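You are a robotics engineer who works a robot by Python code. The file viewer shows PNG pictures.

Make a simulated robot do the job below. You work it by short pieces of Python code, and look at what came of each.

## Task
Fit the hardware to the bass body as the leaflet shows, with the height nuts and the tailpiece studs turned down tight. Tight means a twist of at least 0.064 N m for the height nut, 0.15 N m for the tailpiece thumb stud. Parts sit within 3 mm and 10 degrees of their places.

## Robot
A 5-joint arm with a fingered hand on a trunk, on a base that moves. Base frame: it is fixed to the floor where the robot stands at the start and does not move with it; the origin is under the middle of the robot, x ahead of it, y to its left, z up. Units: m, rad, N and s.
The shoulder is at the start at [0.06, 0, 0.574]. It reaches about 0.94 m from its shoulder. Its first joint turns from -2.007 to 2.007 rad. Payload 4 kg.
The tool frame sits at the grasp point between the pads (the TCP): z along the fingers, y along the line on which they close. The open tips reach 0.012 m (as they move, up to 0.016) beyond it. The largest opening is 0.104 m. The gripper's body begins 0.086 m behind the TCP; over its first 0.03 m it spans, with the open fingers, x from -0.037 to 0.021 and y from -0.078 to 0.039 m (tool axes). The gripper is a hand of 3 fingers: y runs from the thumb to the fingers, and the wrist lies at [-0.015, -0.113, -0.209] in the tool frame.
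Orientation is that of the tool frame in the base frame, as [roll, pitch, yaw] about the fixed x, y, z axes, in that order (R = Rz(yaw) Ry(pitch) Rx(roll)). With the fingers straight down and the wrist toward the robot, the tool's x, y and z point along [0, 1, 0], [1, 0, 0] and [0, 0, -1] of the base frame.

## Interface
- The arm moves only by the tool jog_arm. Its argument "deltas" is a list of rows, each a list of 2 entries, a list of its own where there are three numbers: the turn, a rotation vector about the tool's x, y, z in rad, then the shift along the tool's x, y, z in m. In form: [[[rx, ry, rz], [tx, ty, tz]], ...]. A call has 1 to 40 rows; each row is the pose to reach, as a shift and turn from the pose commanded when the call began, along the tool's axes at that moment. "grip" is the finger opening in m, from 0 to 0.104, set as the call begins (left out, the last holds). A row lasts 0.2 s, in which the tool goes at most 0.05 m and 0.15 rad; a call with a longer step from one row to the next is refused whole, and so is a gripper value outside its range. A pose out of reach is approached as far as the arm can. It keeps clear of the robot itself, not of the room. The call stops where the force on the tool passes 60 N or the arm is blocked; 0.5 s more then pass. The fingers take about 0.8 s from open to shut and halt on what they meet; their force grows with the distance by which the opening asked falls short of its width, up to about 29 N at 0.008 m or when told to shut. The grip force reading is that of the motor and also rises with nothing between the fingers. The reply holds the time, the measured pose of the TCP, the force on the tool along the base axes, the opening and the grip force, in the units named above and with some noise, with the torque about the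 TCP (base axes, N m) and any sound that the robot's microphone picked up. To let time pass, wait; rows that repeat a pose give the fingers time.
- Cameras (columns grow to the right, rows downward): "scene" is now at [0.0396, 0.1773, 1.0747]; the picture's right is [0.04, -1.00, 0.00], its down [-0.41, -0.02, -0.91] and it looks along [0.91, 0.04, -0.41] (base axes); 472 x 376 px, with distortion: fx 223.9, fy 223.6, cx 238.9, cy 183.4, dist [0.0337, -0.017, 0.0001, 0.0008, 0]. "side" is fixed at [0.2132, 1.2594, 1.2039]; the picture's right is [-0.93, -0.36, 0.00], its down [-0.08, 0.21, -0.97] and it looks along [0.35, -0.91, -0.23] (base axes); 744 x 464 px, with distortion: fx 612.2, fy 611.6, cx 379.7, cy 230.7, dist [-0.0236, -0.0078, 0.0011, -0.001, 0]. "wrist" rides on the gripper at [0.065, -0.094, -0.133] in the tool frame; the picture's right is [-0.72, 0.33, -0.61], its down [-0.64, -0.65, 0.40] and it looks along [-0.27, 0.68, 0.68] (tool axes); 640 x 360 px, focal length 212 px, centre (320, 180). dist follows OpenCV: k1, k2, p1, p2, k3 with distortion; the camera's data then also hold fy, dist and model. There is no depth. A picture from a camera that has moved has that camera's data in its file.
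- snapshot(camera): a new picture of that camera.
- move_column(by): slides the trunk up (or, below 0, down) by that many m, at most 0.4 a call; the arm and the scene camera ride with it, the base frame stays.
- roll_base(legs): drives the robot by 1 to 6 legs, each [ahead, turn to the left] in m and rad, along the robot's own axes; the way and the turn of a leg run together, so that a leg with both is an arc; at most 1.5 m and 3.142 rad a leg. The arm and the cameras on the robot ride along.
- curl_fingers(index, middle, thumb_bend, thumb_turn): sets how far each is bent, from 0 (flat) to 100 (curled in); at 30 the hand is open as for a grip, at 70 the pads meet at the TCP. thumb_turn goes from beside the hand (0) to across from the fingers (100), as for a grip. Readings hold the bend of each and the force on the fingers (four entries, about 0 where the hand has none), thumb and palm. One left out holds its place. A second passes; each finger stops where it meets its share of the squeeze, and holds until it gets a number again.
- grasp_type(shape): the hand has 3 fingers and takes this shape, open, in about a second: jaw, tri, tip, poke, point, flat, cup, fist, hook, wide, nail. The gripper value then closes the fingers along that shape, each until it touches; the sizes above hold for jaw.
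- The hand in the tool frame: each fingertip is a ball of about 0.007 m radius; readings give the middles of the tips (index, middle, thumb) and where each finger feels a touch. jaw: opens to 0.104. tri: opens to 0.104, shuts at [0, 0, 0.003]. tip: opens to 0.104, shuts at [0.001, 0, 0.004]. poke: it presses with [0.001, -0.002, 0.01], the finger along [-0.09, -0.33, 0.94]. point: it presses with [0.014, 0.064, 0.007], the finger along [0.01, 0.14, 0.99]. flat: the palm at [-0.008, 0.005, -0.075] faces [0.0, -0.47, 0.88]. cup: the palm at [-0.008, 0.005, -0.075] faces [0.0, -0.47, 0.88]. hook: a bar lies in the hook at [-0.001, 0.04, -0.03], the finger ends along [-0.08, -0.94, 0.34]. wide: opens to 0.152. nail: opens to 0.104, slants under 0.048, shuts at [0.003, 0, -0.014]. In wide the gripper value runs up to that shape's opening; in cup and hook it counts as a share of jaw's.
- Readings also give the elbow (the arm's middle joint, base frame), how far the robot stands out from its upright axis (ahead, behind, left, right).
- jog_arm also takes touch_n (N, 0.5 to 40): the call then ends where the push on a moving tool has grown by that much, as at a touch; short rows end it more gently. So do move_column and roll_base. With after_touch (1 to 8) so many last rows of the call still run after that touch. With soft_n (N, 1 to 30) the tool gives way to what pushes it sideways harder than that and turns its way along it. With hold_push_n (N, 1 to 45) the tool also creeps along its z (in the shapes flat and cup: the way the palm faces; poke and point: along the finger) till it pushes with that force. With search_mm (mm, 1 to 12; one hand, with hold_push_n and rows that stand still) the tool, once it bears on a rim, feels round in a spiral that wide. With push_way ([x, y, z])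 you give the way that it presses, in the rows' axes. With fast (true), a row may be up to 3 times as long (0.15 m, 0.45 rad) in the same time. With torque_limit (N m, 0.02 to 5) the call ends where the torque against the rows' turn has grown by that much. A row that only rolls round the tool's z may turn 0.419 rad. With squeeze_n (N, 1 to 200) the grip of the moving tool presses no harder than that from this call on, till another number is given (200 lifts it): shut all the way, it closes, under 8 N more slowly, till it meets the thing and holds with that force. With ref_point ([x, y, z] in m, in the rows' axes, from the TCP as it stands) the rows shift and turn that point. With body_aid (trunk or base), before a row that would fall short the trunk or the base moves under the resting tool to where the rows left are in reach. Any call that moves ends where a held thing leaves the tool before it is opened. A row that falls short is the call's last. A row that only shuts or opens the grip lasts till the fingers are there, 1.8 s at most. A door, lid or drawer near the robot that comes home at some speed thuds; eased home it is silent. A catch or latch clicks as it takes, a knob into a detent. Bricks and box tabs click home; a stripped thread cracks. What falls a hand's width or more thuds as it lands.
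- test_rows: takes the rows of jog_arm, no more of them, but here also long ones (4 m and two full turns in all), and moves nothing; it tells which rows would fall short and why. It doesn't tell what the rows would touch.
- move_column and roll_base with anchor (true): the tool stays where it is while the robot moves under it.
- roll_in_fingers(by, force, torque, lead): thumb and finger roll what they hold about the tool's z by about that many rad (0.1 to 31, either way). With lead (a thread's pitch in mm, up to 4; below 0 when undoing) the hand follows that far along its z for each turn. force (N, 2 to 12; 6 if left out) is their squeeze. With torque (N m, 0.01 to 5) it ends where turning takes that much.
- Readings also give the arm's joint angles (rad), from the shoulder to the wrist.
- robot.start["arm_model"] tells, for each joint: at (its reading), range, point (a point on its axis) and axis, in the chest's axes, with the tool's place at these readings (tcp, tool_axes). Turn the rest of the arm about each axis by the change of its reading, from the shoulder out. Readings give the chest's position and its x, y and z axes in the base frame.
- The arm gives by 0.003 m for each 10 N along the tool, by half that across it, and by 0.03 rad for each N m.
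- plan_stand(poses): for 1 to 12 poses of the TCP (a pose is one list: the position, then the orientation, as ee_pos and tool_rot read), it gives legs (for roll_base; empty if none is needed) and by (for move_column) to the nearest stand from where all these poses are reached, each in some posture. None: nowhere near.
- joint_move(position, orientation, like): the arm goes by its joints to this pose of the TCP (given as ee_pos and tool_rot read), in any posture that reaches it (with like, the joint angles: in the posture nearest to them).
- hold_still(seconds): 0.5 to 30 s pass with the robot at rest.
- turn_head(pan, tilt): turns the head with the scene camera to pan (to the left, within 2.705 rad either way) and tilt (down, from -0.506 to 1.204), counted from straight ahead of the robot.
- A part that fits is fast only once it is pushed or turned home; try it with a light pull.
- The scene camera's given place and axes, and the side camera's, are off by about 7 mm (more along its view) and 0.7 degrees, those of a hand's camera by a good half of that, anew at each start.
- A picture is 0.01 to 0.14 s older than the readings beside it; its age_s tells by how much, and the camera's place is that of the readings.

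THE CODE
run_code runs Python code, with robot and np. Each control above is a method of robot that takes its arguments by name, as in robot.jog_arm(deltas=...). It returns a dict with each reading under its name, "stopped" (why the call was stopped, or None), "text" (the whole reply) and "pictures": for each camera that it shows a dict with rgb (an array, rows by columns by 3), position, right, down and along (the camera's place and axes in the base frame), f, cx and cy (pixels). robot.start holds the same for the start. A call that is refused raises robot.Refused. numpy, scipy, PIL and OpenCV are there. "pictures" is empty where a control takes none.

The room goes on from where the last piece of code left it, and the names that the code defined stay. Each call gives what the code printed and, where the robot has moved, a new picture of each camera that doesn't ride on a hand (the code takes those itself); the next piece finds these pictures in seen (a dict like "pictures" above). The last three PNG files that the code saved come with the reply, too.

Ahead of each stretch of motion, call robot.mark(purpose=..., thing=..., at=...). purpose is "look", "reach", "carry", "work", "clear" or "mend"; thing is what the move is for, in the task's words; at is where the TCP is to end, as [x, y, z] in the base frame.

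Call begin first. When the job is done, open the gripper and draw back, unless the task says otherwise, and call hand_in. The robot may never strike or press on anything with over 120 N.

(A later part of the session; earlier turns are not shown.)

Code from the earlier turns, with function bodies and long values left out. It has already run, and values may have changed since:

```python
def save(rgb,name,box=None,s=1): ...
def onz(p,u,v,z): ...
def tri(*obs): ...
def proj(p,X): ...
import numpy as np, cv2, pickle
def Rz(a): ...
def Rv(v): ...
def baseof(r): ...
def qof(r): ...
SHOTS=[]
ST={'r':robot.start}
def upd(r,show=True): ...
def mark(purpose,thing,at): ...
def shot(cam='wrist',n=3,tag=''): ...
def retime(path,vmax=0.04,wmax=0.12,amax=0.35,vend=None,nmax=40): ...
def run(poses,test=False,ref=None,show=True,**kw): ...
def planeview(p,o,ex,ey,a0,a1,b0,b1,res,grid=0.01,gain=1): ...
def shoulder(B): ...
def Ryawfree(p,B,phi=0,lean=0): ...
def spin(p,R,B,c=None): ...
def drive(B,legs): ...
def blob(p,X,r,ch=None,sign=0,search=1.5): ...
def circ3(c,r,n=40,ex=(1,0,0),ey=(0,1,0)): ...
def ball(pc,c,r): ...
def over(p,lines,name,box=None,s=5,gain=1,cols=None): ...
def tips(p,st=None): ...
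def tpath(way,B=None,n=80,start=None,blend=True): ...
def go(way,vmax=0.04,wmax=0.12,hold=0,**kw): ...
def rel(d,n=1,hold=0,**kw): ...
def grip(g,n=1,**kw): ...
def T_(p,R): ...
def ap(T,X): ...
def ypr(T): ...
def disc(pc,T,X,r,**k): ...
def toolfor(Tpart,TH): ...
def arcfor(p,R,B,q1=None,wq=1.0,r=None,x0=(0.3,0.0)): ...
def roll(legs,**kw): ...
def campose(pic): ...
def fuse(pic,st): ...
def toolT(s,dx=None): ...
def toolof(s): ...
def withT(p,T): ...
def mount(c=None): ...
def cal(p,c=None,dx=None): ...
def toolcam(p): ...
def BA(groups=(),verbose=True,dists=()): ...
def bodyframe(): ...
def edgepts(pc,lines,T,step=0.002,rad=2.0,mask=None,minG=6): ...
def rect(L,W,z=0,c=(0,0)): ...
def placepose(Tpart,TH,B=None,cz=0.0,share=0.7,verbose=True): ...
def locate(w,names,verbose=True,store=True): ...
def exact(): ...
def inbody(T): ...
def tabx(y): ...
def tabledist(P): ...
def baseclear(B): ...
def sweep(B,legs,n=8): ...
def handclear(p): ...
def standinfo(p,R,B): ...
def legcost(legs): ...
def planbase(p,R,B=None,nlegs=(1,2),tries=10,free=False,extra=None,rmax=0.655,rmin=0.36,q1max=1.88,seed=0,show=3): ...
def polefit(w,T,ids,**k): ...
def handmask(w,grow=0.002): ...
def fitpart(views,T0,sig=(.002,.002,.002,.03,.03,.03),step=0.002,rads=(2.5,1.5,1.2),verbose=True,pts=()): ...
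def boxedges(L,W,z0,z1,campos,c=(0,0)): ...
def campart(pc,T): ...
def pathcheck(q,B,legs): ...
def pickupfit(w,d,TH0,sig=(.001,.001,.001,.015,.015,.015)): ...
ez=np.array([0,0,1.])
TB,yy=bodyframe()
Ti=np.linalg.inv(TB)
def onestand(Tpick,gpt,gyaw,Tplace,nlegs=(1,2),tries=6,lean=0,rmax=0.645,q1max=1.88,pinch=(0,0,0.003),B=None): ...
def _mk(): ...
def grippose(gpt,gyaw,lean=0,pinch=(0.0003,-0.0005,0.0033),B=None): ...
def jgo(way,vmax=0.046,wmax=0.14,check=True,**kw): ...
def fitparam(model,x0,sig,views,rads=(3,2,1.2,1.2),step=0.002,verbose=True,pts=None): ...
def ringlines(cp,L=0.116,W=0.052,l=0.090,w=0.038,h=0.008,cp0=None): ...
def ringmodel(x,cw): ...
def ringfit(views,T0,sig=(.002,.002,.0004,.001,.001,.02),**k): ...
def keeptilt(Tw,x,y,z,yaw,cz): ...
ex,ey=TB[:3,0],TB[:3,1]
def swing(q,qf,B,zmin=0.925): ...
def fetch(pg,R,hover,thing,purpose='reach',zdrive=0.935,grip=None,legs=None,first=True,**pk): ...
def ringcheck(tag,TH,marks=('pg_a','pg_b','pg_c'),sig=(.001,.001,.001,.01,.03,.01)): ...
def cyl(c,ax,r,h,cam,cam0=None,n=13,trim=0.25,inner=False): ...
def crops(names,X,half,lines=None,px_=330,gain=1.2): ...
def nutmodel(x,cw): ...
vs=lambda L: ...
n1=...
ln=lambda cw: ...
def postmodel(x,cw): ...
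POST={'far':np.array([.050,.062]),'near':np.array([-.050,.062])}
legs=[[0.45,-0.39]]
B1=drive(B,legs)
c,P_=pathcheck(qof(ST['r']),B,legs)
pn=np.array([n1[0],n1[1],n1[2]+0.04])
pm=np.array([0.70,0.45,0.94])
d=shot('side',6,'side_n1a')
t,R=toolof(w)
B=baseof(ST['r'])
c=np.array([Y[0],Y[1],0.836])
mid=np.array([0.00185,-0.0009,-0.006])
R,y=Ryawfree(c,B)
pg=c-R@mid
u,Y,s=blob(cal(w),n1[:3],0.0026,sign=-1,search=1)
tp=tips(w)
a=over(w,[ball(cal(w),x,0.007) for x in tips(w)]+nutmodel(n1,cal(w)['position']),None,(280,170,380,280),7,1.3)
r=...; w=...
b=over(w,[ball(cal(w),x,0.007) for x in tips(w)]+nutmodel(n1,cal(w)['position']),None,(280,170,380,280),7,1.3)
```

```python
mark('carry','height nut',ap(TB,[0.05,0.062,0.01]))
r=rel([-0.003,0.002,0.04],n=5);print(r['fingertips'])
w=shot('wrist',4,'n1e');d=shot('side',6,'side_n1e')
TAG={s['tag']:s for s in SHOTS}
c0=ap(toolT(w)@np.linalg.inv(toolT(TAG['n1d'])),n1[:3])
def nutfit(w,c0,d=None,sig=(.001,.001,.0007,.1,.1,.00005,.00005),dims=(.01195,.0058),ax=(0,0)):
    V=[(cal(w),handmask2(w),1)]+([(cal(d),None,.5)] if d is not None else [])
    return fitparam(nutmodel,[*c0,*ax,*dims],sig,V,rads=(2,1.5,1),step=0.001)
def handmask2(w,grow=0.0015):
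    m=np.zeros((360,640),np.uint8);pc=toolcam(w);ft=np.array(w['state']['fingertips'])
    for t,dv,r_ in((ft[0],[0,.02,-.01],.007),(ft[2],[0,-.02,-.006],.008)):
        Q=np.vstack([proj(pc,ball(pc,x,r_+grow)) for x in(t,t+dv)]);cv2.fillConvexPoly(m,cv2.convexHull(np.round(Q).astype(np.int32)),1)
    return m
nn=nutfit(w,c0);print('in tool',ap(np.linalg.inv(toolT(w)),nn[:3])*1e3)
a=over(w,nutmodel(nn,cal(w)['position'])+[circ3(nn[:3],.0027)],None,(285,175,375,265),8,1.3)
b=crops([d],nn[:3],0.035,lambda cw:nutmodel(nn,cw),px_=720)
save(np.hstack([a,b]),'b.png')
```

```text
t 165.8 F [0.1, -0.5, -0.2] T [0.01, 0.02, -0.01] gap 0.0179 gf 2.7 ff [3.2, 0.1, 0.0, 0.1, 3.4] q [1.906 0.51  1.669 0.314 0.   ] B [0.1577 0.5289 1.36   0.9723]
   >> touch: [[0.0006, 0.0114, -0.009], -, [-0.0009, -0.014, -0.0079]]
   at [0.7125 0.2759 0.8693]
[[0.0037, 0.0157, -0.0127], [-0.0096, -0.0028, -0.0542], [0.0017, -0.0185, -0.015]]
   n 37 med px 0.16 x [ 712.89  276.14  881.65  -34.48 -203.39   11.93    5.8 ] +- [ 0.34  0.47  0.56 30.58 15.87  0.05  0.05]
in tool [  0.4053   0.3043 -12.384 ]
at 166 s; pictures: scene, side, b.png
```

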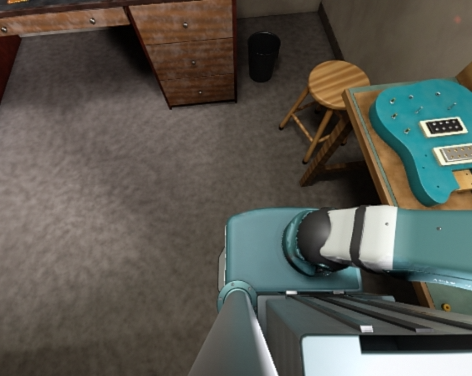

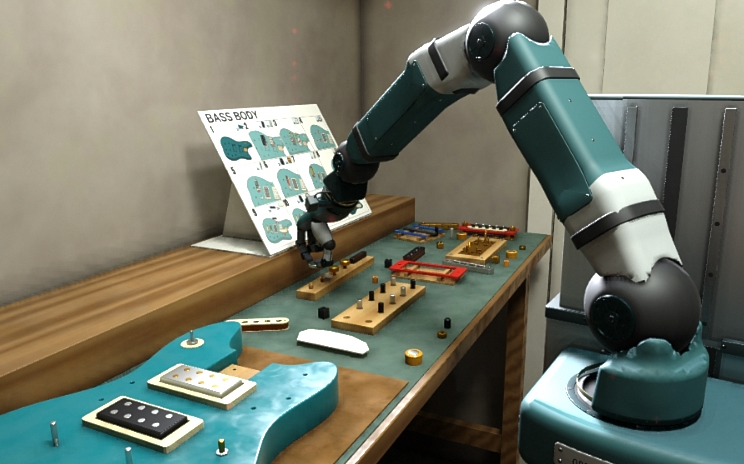

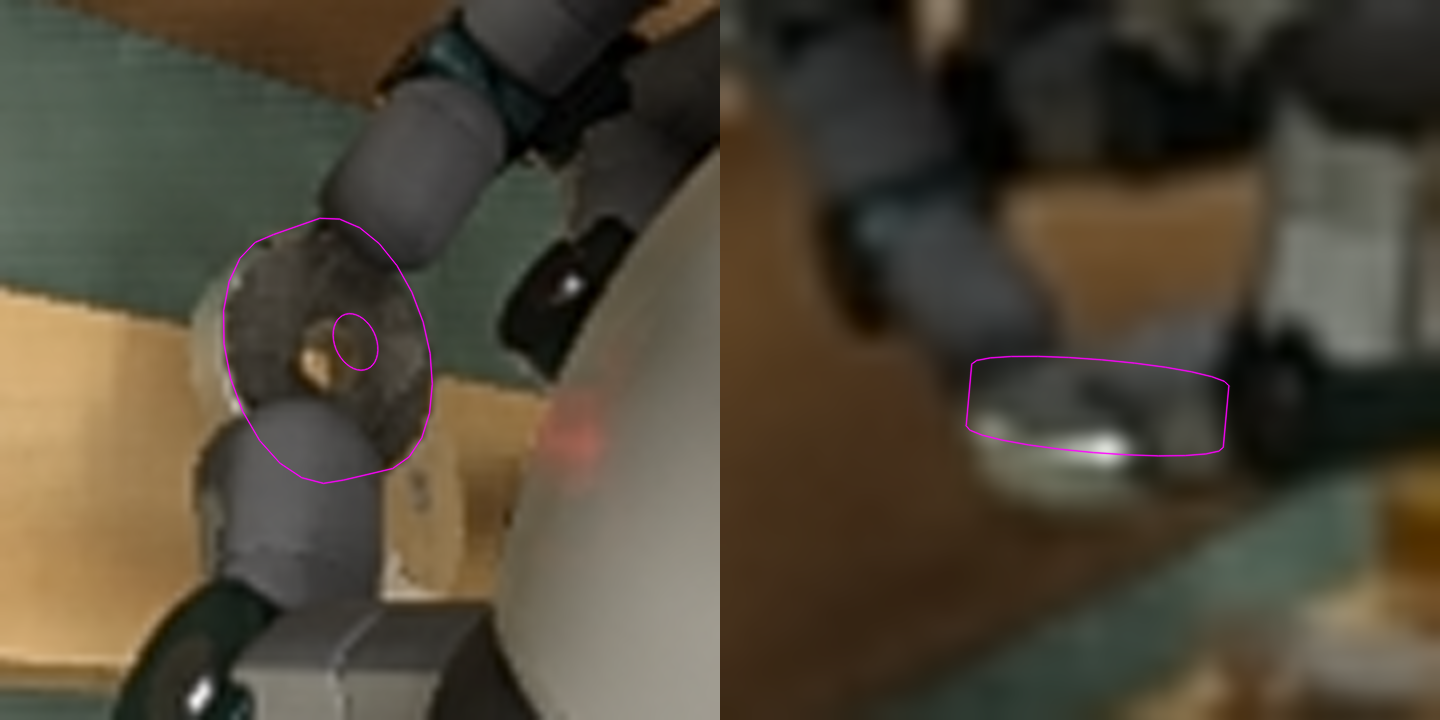

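```python
def nutfit(w,c0,d=None,sig=(.002,.002,.002,.2,.2,.00005,.00005),dims=(.01195,.0058),ax=(0,0),verbose=True):
    V=[(cal(w),handmask2(w),1)]+([(cal(d),None,.5)] if d is not None else [])
    return fitparam(nutmodel,[*c0,*ax,*dims],sig,V,rads=(2,1.5,1),step=0.001,verbose=verbose)
ims=[]
for z,ax in((0.8795,(0,0.2)),(0.878,(0.1,0.25)),(0.8795,(0,0.))):
    c1=onz(cal(w),285+326/8-.5,175+355/8-.5,z);nn=nutfit(w,c1,ax=ax,sig=(.0005,.0005,.0005,.2,.2,.00005,.00005))
    print('in tool',ap(np.linalg.inv(toolT(w)),nn[:3])*1e3,toolof(w)[1].T@[nn[3],nn[4],1])
    a=over(w,nutmodel(nn,cal(w)['position'])+[circ3(nn[:3],.0027)],None,(300,190,356,246),9,1.6)
    b=crops([d],nn[:3],0.025,lambda cw:nutmodel(nn,cw),px_=504,gain=1.6);ims.append(np.vstack([a,b]))
save(np.hstack(ims),'b.png')
```

```text
n 44 med px 0.18 x [712.1  277.6  879.74 -47.26  95.08  11.93   5.8 ] +- [ 0.24  0.3   0.37 36.95 27.07  0.05  0.05]
in tool [  1.2478  -1.1388 -10.482 ] [ 0.0565 -0.0854 -1.0004]
   n 44 med px 0.15 x [712.73 276.46 878.24 -43.98 138.45  11.94   5.8 ] +- [ 0.21  0.29  0.37 35.44 27.2   0.05  0.05]
in tool [ 0.5991 -0.0204 -8.9759] [ 0.0952 -0.1052 -1.0005]
   n 42 med px 0.21 x [711.98 277.58 879.74 -66.64  84.84  11.93   5.8 ] +- [ 0.25  0.29  0.37 39.91 25.61  0.05  0.05]
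in tool [  1.1643  -1.2314 -10.4807] [ 0.0376 -0.0967 -1.0004]
at 166 s; pictures: b.png
```

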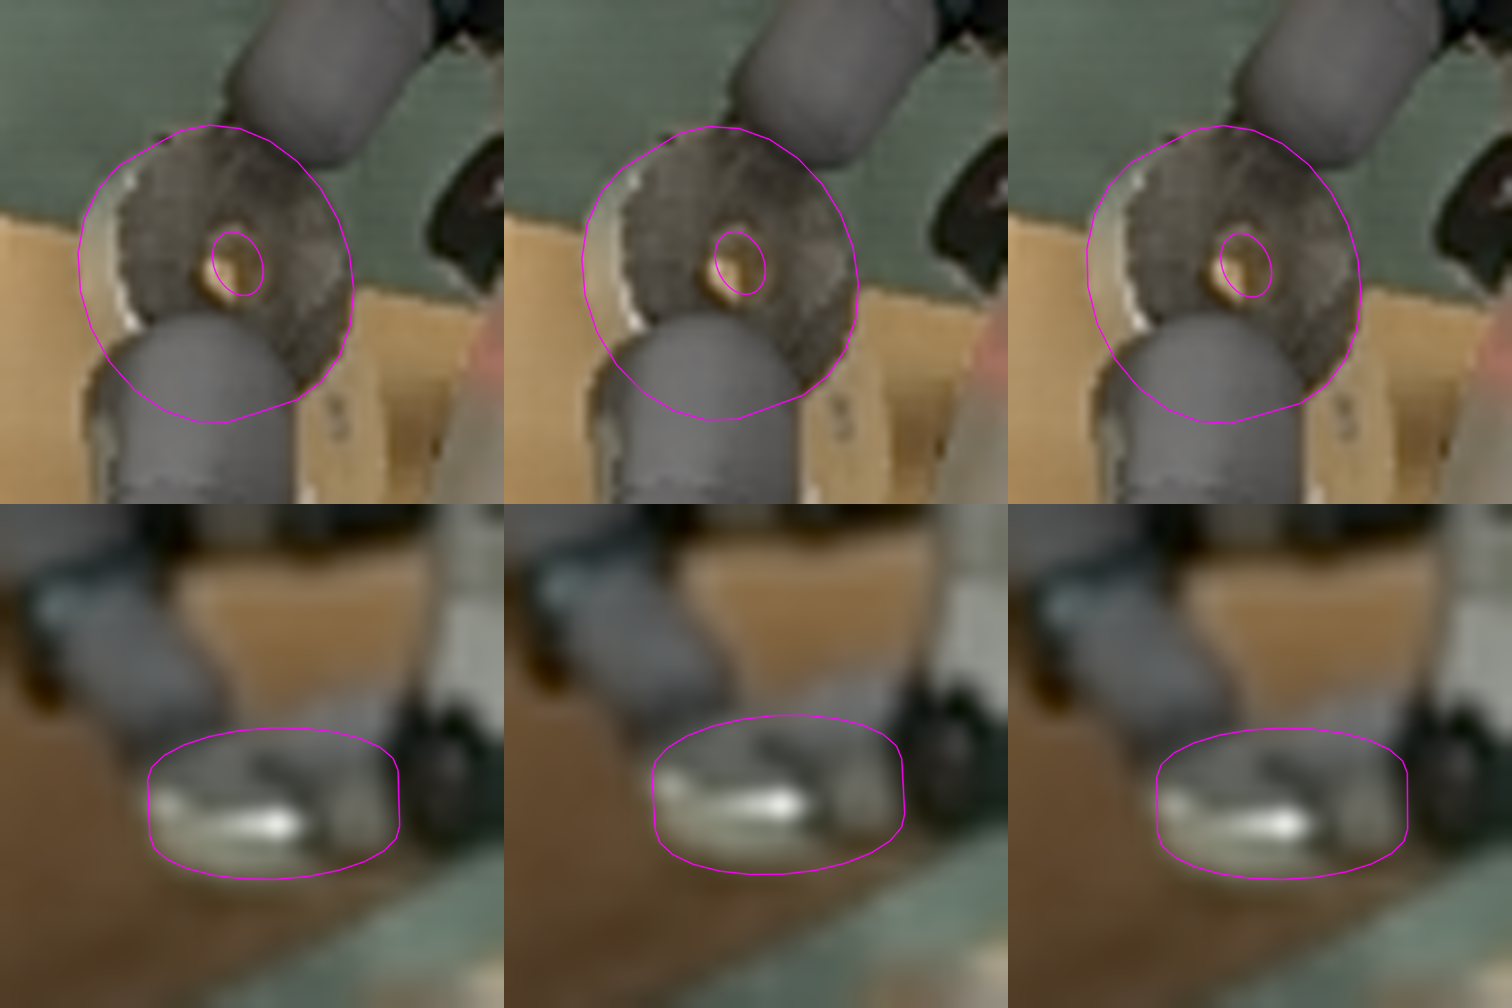

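```python
cT=np.array([0.0009,-0.0005,-0.0097])
B=baseof(ST['r']);c=ap(TB,[*POST['far'],0.025+0.006+0.008]);R2,y=Ryawfree(c,B);p2=c-R2@cT;print(np.degrees(y))
p,R=exact()
pa=p+[-0.012,0.012,0.045];pm=np.array([0.70,0.6,0.935])
r=jgo([(pa,Ryawfree(pa,B)[0]),(pm,Ryawfree(pm,B)[0]),(p2+[0,-0.025,0.022],R2),(p2,R2)],vmax=0.03,wmax=0.09,check=False)
w=shot('wrist',4,'n1f');d=shot('side',6,'side_n1f');locate(w,['bu_n','bu_f'],verbose=True)
c0=ap(toolT(w),cT)
nn=nutfit(w,c0,d,ax=(toolof(w)[1]@[0.07,-0.09,-1])[:2],sig=(.001,.001,.001,.1,.1,.00005,.00005));print('in tool',ap(np.linalg.inv(toolT(w)),nn[:3])*1e3,toolof(w)[1].T@[nn[3],nn[4],1],'body',ap(Ti,nn[:3])*1e3)
pl=lambda cw:postmodel([.05,.062,.025,.0025],cw)
a=over(w,nutmodel(nn,cal(w)['position'])+[circ3(nn[:3],.0027)]+pl(cal(w)['position']),None,(275,185,360,270),9,1.6)
b=crops([d],nn[:3]-[0,0,.012],0.03,lambda cw:nutmodel(nn,cw)+pl(cw),px_=765,gain=1.6)
save(np.hstack([a,b]),'b.png')
```

```text
27.4522804952406
   path clear 0.0 min z 0.869
t 171.1 F [-0.7, 0.3, 0.3] T [-0.01, 0.0, 0.0] gap 0.0176 gf 3.1 ff [2.9, 0.0, 0.0, 0.0, 3.1] q [0.881 0.405 1.759 0.333 0.002] B [0.1574 0.5291 1.36   0.9723]
   >> touch: [[-0.0001, 0.0117, -0.0087], -, [-0.0012, -0.0131, -0.0083]]
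   at [0.6925 0.8765 0.8932] err mm [-1.4821  0.8364 -0.3701] deg [0.0569 0.1656 0.0281]
     bu_n [0.1 0.8] 147
     bu_f [0.7 0.8] 104
   located 2 dx [-0.45 -0.14  0.99] res 0.07
   n 100 med px 0.13 x [ 691.49  876.64  902.1  -105.5    49.9    11.96    5.8 ] +- [ 0.24  0.14  0.24 20.91 25.34  0.05  0.05]
in tool [ 1.08   -0.7477 -9.873 ] [ 0.0951 -0.0729 -0.9996] body [48.3005 62.2493 37.8157]
at 171 s; pictures: scene, side, b.png
```

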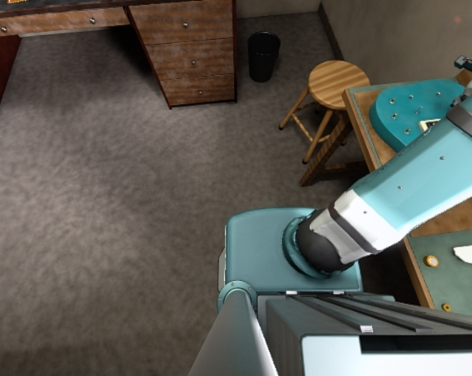

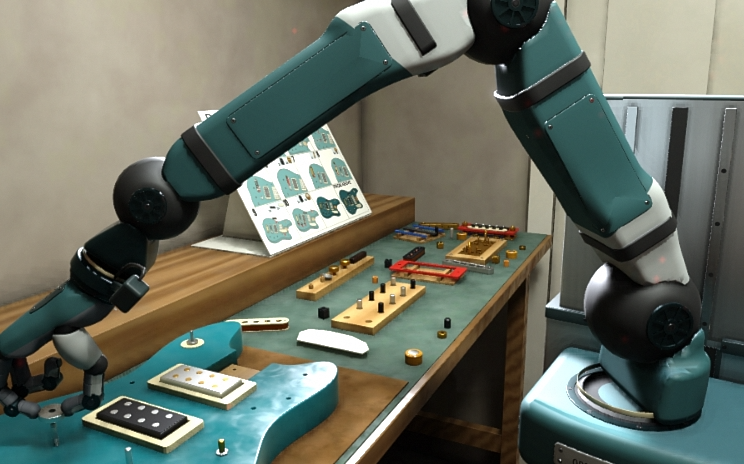

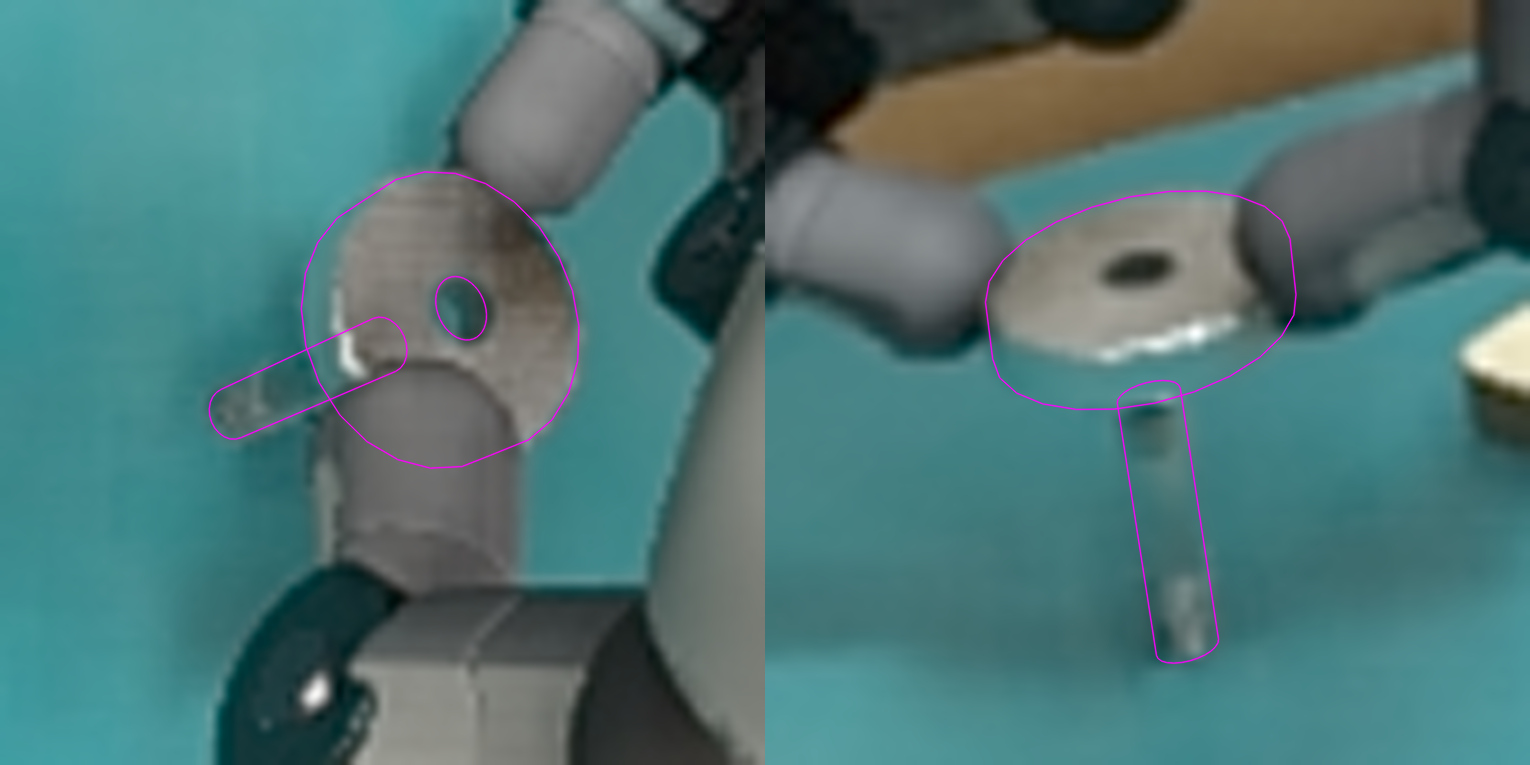

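```python
def axT(c,ax):
    ax=np.array(ax,float)/np.linalg.norm(ax);v=np.cross([0,0,1.],ax);n=np.linalg.norm(v);return T_(c,Rv(v/n*np.arcsin(n)) if n>1e-9 else np.eye(3))
def roundpose(c,TH,cz=0.0,B=None):
    """tool pose that puts a round part upright with its point (0,0,cz) at c"""
    B=baseof(ST['r']) if B is None else B;p0,R0_=exact()
    a=R0_@TH[:3,2];v=np.cross(a,[0,0,1.]);n=np.linalg.norm(v);R=Rv(v/max(n,1e-9)*np.arcsin(n))@R0_
    s=shoulder(B);R=Rz(np.arctan2(*(c[:2]-s)[::-1])-np.arctan2(*(p0[:2]-s)[::-1]))@R
    p=c-R@ap(TH,[0,0,cz]);p,R,_=spin(p,R,B,c);return p,R
Tn_=axT(nn[:3],[nn[3],nn[4],1])
o=[(cal(p),*disc(cal(p),Tn_,[0,0,0],0.0027,sign=-1,ch=(1,0,0),search=.7)[0]) for p in(w,d)];X,e=tri(*o);print(ap(Ti,X)*1e3,e)
Tn_=axT((X+nn[:3])/2,[nn[3],nn[4],1]);THn=np.linalg.inv(toolT(w))@Tn_
c=ap(TB,[*POST['far'],0.0275]);p2,R2=roundpose(c,THn,cz=-0.0058)
mark('carry','height nut',p2-[0,0,0.02])
e=exact();lag=np.array([-0.0007,0.0004,0])
r=run(retime(tpath([(p2,R2)],start=e),0.01,0.06),ref=(e[0]-lag,e[1]))
w=shot('wrist',4,'n1g');d=shot('side',6,'side_n1g');locate(w,['bu_n','bu_f'],verbose=False)
Tn_=toolT(w)@THn;print(ap(Ti@Tn_,[[0,0,0],[0,0,-.0058]])*1e3)
o=[(cal(p),*disc(cal(p),Tn_,[0,0,0],0.0027,sign=-1,ch=(1,0,0),search=.7)[0]) for p in(w,d)];X,e=tri(*o);print(ap(Ti,X)*1e3,e)
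nn=nutfit(w,X,d,sig=(.0005,.0005,.0005,.1,.1,.00005,.00005))
a=over(w,nutmodel(nn,cal(w)['position'])+[circ3(nn[:3],.0027)]+pl(cal(w)['position']),None,(275,185,360,270),9,1.6)
b=crops([d],nn[:3]-[0,0,.012],0.03,lambda cw:nutmodel(nn,cw)+pl(cw),px_=765,gain=1.6)
save(np.hstack([a,b]),'b.png')
```

```text
[48.6957 61.9321 37.5353] [0.0001, 0.0001]
t 172.8 F [0.3, 0.2, -0.4] T [-0.01, 0.05, -0.05] gap 0.0176 gf 3.2 ff [3.0, 0.0, 0.0, 0.0, 3.2] q [0.888 0.431 1.714 0.415 0.169] B [0.1575 0.5291 1.36   0.9723]
   >> touch: [[-0.0003, 0.011, -0.0091], -, [-0.0007, -0.0128, -0.0081]]
   err mm [-1.0917  0.2883  1.4074] rot deg [-0.2115 -0.0211  0.328 ]
   located 2 dx [-0.47  0.08  0.11] res 0.13
[[49.0522 62.3897 34.2135]
 [49.0612 62.3777 28.4136]]
[48.6757 62.3694 34.6506] [0.0001, 0.0001]
   n 109 med px 0.15 x [691.94 876.9  898.9   -0.57  11.    11.95   5.8 ] +- [ 0.19  0.13  0.2  19.21 20.86  0.04  0.05]
at 173 s; pictures: scene, side, b.png
```

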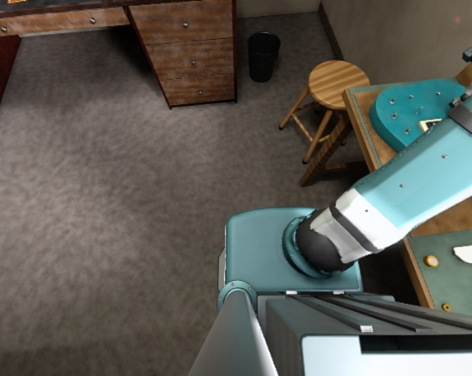

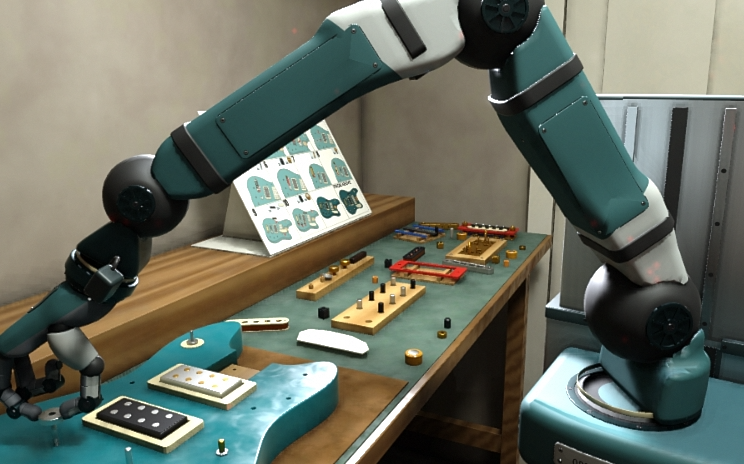

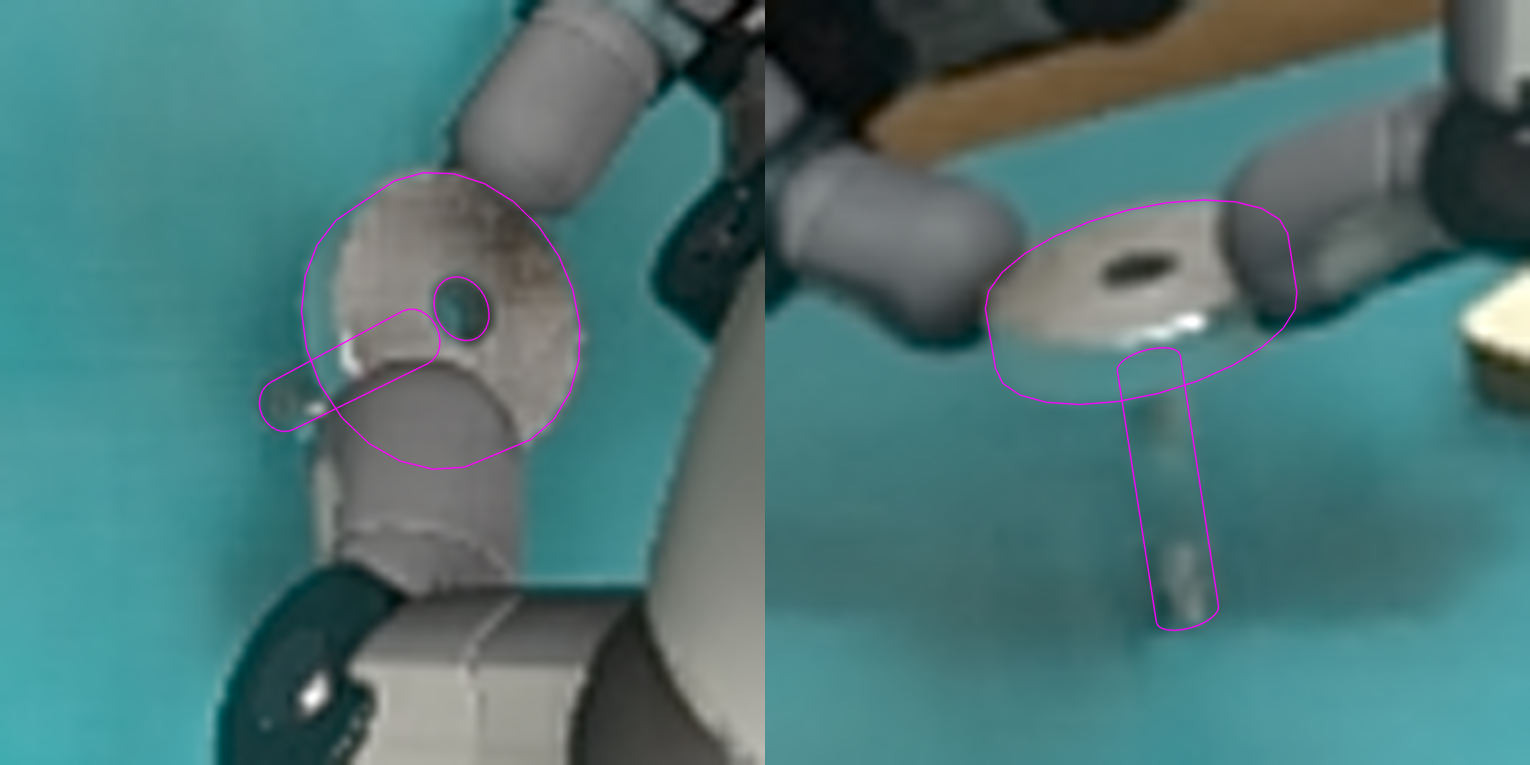

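```python
p,R=exact();o=ex*0.00135-ey*0.00025
r=run([(p+o-ez*z*1e-3,R) for z in(0,1,2.5,4,5.5,7.5,10,12.5,15,17.5,20,22,24)],ref=(p,R),touch_n=2.5)
def nutcheck(tag,THn,post='far'):
    w=shot('wrist',4,tag);d=shot('side',6,'side_'+tag);locate(w,['bu_n','bu_f'],verbose=False)
    Tn_=toolT(w)@THn;print('if held',ap(Ti@Tn_,[0,0,0])*1e3,'tips',[(ap(Ti,x)*1e3).round(1) for x in tips(w)[::2]])
    pl=lambda cw:postmodel([*POST[post],.025,.0025],cw);nm=lambda cw:cyl(Tn_[:3,3],Tn_[:3,2],.012,.0058,cw)
    a=over(w,nm(cal(w)['position'])+pl(cal(w)['position']),None,(275,175,365,265),8,1.6)
    b=crops([d],ap(TB,[*POST[post],0.014]),0.035,lambda cw:nm(cw)+pl(cw),px_=720,gain=1.6)
    save(np.hstack([a,b]),'b.png');return w,d
w,d=nutcheck('n1h',THn)
```

```text
t 176.0 F [0.0, 1.0, 0.7] T [-0.01, 0.01, 0.03] gap 0.0176 gf 3.3 ff [3.2, 0.1, 0.1, 0.0, 4.1] q [0.892 0.464 1.731 0.365 0.168] B [0.1575 0.529  1.36   0.9723]
   >> touch: [[0.0, 0.0109, -0.0085], -, [-0.0004, -0.0131, -0.0082]] | stopped in row 13: the force on the tool changed by as much as was asked; the commanded pose now lies on the row's line, as far along as the tool got
   err mm [-0.3176 -0.6931  1.894 ] rot deg [-0.0858  0.0561 -0.0113]
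   located 2 dx [ 0.24 -0.21  0.41] res 0.06
if held [50.5063 61.6467 12.0588] tips [array([64.5, 70.8, 14.1]), array([34.5, 54.8, 18.6])]
at 176 s; pictures: scene, side, b.png
```

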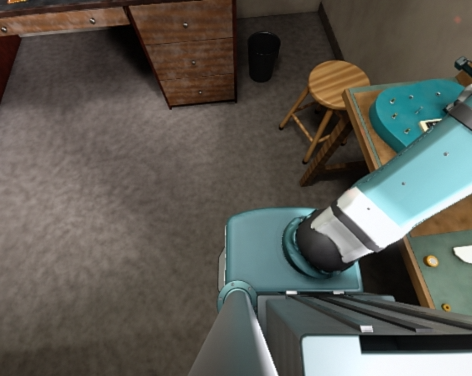

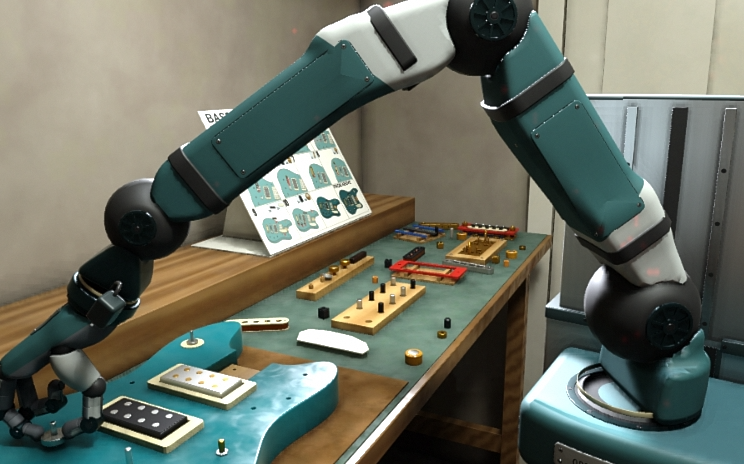

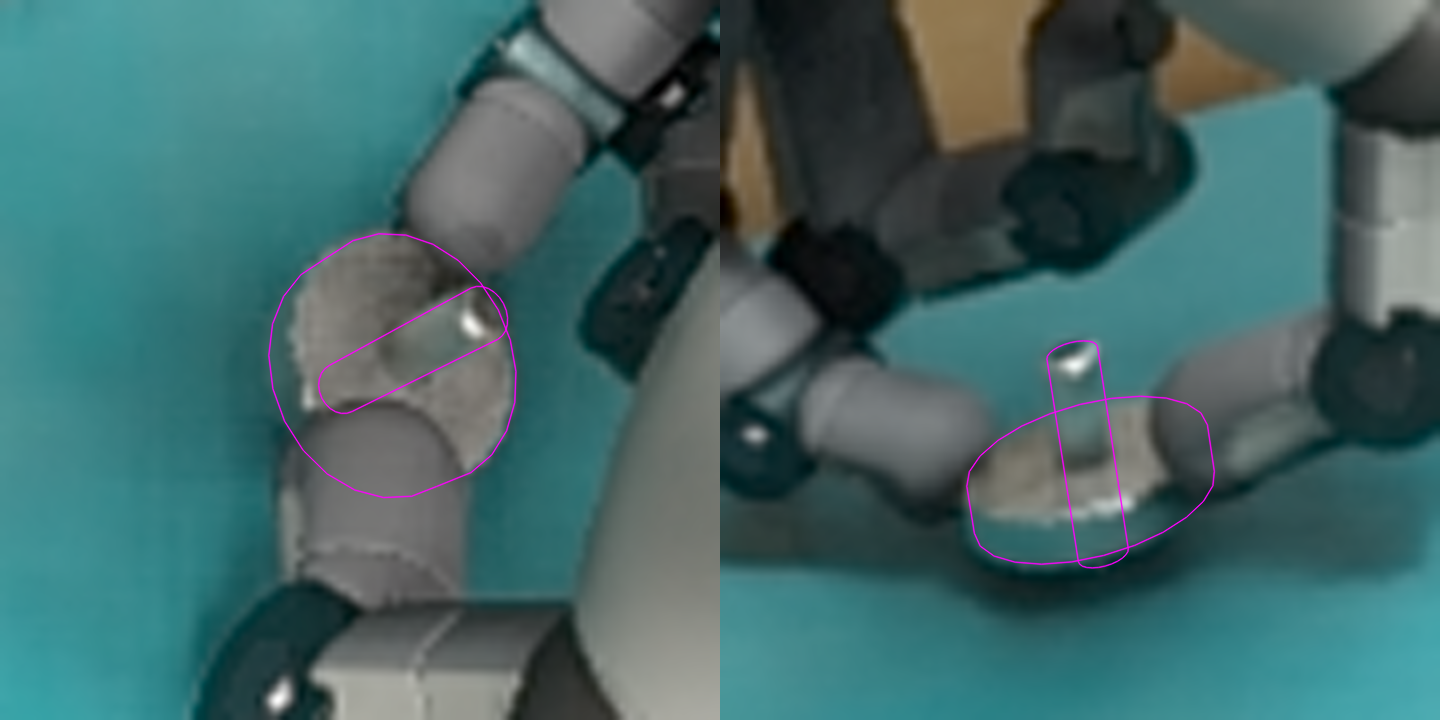

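```python
B=baseof(ST['r']);c=ap(TB,[*POST['far'],0.0108]);mid=np.array([0.0022,-0.0009,-0.0148])
R,y=Ryawfree(c,B);pg=c-R@mid;pg,R,_=spin(pg,R,B,c)
mark('work','height nut',pg)
e=exact();poses=[e]+retime(tpath([(pg,R)],start=e),0.004,0.05)
r=run(poses,ref=e,grip=0.031)
w,d=nutcheck('n1i',THn)
```

```text
t 178.4 F [-1.0, 0.5, 0.2] T [0.02, 0.01, 0.03] gap 0.0305 gf 0.1 ff [0.0, 0.0, 0.0, 0.0, 0.0] q [0.887 0.454 1.784 0.255 0.007] B [0.1575 0.529  1.36   0.9723]
   err mm [ 0.6333 -0.7995  1.1155] rot deg [ 0.2456  0.023  -0.3406]
   located 2 dx [0.13 0.13 0.13] res 0.06
if held [51.6326 60.6669  6.378 ] tips [array([70.7, 74. , 10.3]), array([31.1, 49.2, 10.2])]
at 178 s; pictures: scene, side, b.png
```

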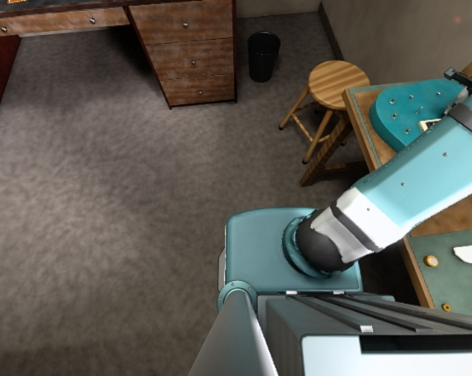

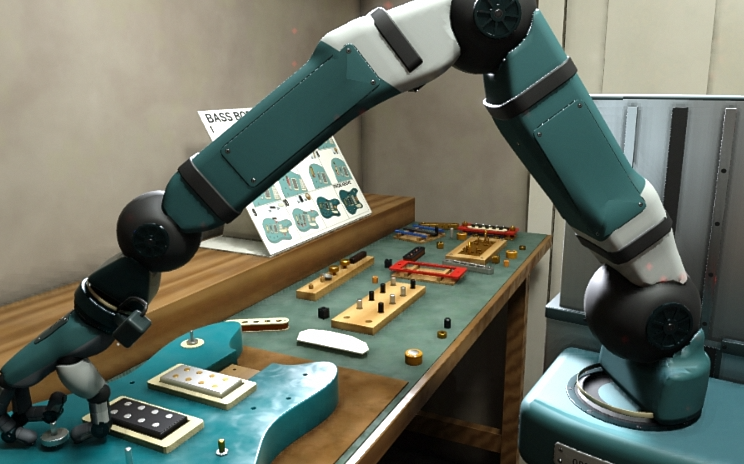

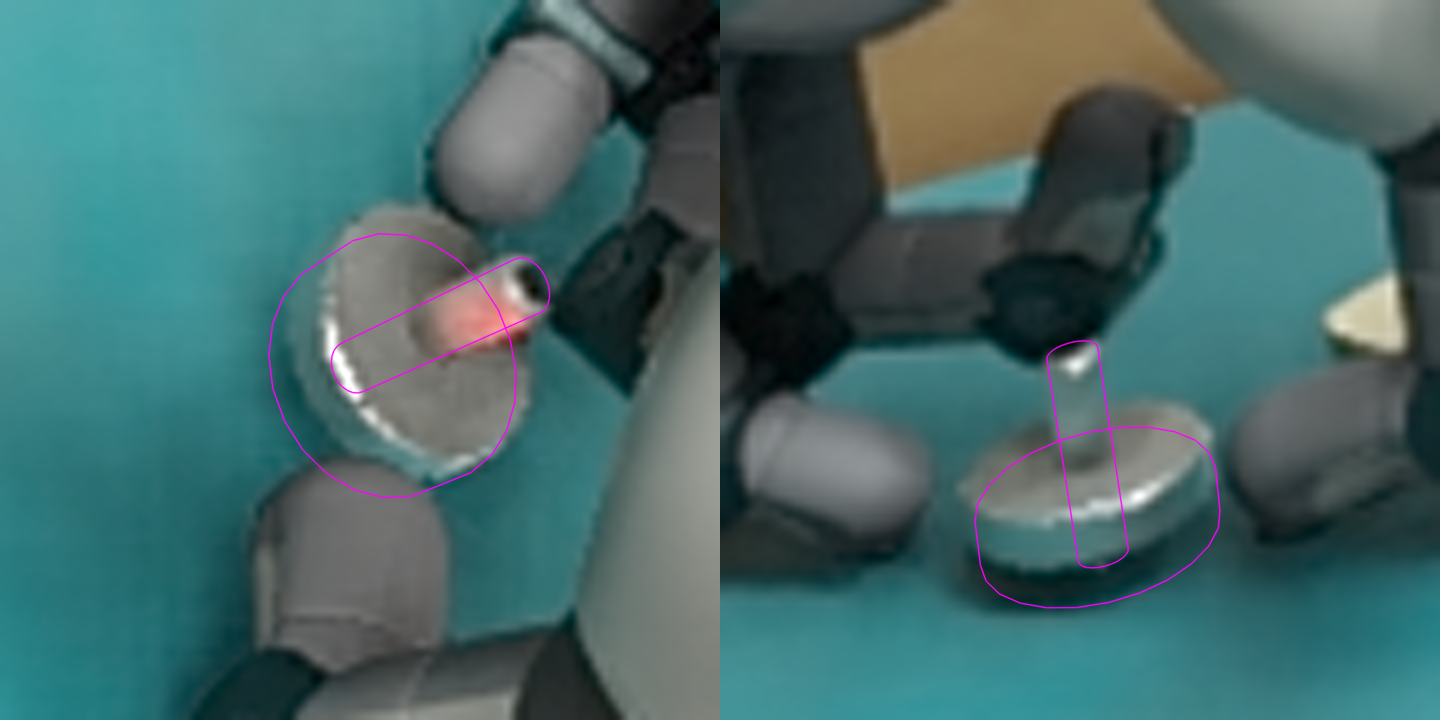

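```python
def nutz(w,d,post,z0):
    def m(x,cw): 
        c=ap(TB,[*POST[post],x[0]]);return cyl(c,[0,0,1],.01195,.0058,cw,inner=True)
    V=[(cal(w),handmask2(w),1)]+([(cal(d),None,1)] if post=='far' else [])
    x=fitparam(m,[z0],[.003],V,rads=(2.5,1.5,1),step=0.001)
    a=over(w,m(x,cal(w)['position']),None,(275,175,365,265),8,1.6)
    b=crops([d],ap(TB,[*POST[post],0.014]),0.035,lambda cw:m(x,cw),px_=720,gain=1.6)
    save(np.hstack([a,b]),'b.png');return x[0]
z=nutz(w,d,'far',0.0115)
r=upd(robot.roll_in_fingers(by=6.28,force=6,torque=0.09,lead=0.3));print(r['fingertips'])
w,d=nutcheck('n1j',THn);z=nutz(w,d,'far',0.010)
```

```text
n 192 med px 0.28 x [11.81] +- [0.06]
t 209.3 F [0.2, -0.3, 0.3] T [-0.01, 0.0, 0.0] gap 0.0244 gf 0.1 ff [0.1, 0.1, 0.0, 0.0, 0.1] q [0.885 0.456 1.784 0.253 0.007] B [0.1575 0.5291 1.3601 0.9723]
   >> mean force: [-0.61, -1.25, 0.32] | fingers rolled: 6.266 | strokes: 14
[[0.0091, 0.0199, -0.0136], [-0.0104, -0.0031, -0.0515], [-0.0029, -0.0203, -0.0139]]
   located 2 dx [-0.31 -0.16 -0.21] res 0.19
if held [51.3245 61.2925  5.8408] tips [array([64.4, 79.2,  9.8]), array([36.7, 47.7,  9.9])]
   n 185 med px 0.26 x [10.48] +- [0.06]
at 209 s; pictures: scene, side, b.png
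```

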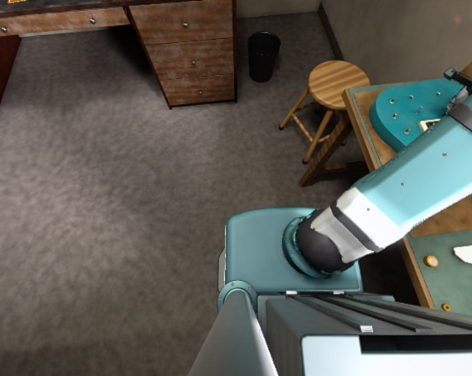

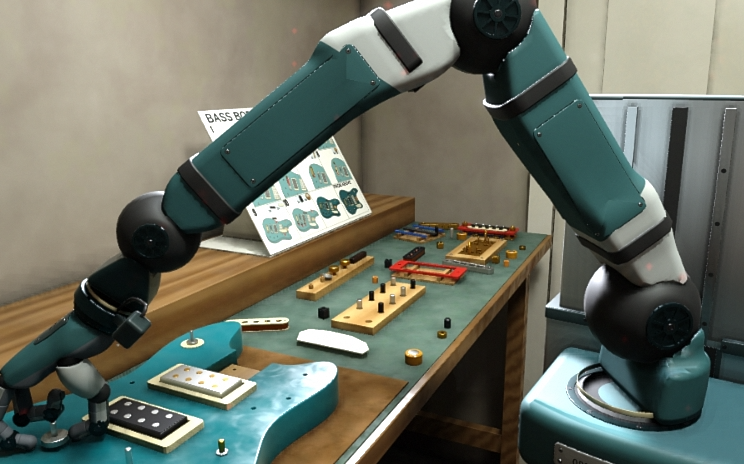

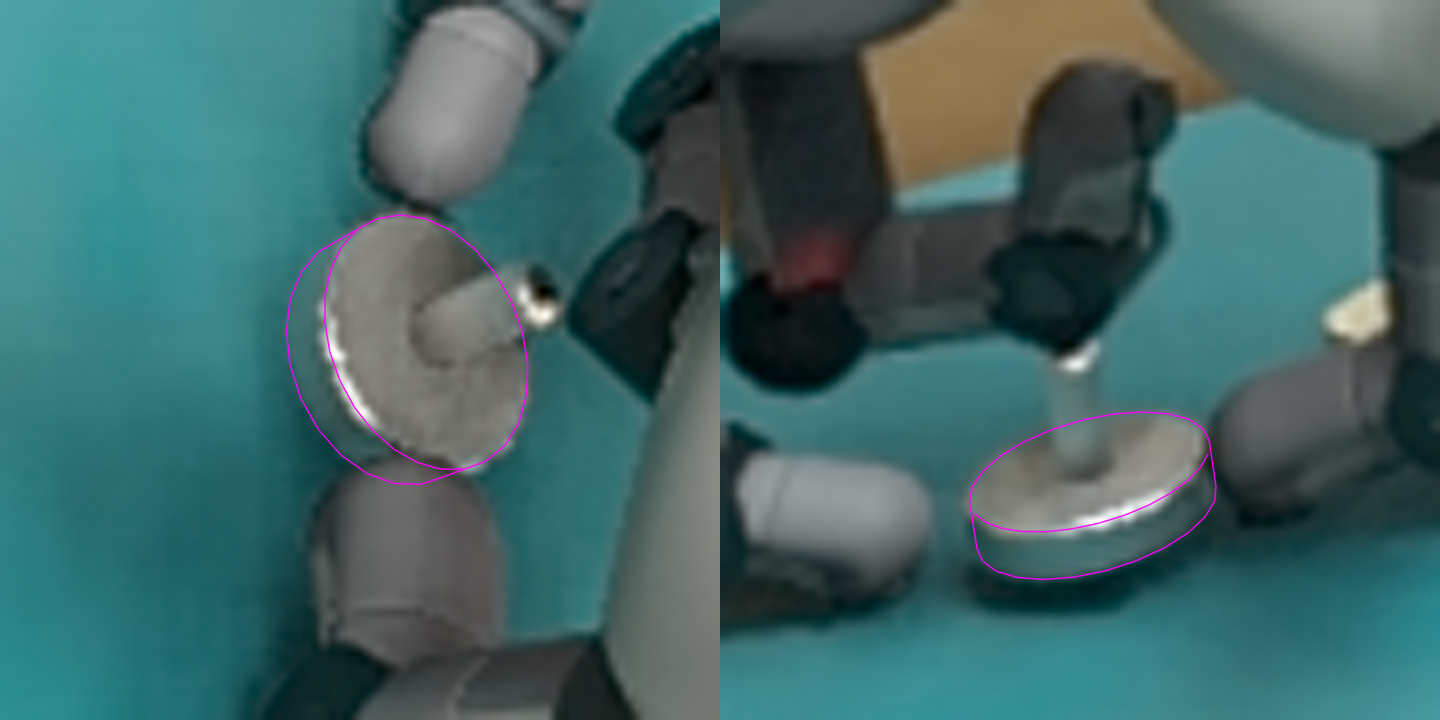

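```python
r=upd(robot.roll_in_fingers(by=13.4,force=6,torque=0.09,lead=0.45));print(r['fingertips'])
w,d=nutcheck('n1k',THn);z=nutz(w,d,'far',0.0078)
```

```text
t 296.9 F [-1.0, 1.2, 0.0] T [0.0, -0.01, -0.04] gap 0.0412 gf 0.1 ff [0.0, 0.1, 0.1, 0.1, 0.3] q [ 0.892  0.468  1.754  0.281 -0.04 ] B [0.1575 0.5291 1.3599 0.9722]
   >> fingers rolled: 12.95 | strokes: 26 | stopped: it turns too hard, or the strokes slip, at about 0.02 N m
[[0.0015, 0.0266, -0.0138], [-0.0088, -0.0035, -0.047], [0.0033, -0.0282, -0.016]]
   located 1 dx [-1.5   2.04  0.02] res 0.03
if held [60.9733 59.001   7.9887] tips [array([83.2, 74.8, 11.8]), array([36.7, 45.9, 14.4])]
   n 97 med px 0.25 x [6.26] +- [0.08]
at 297 s; pictures: scene, side, b.png
```

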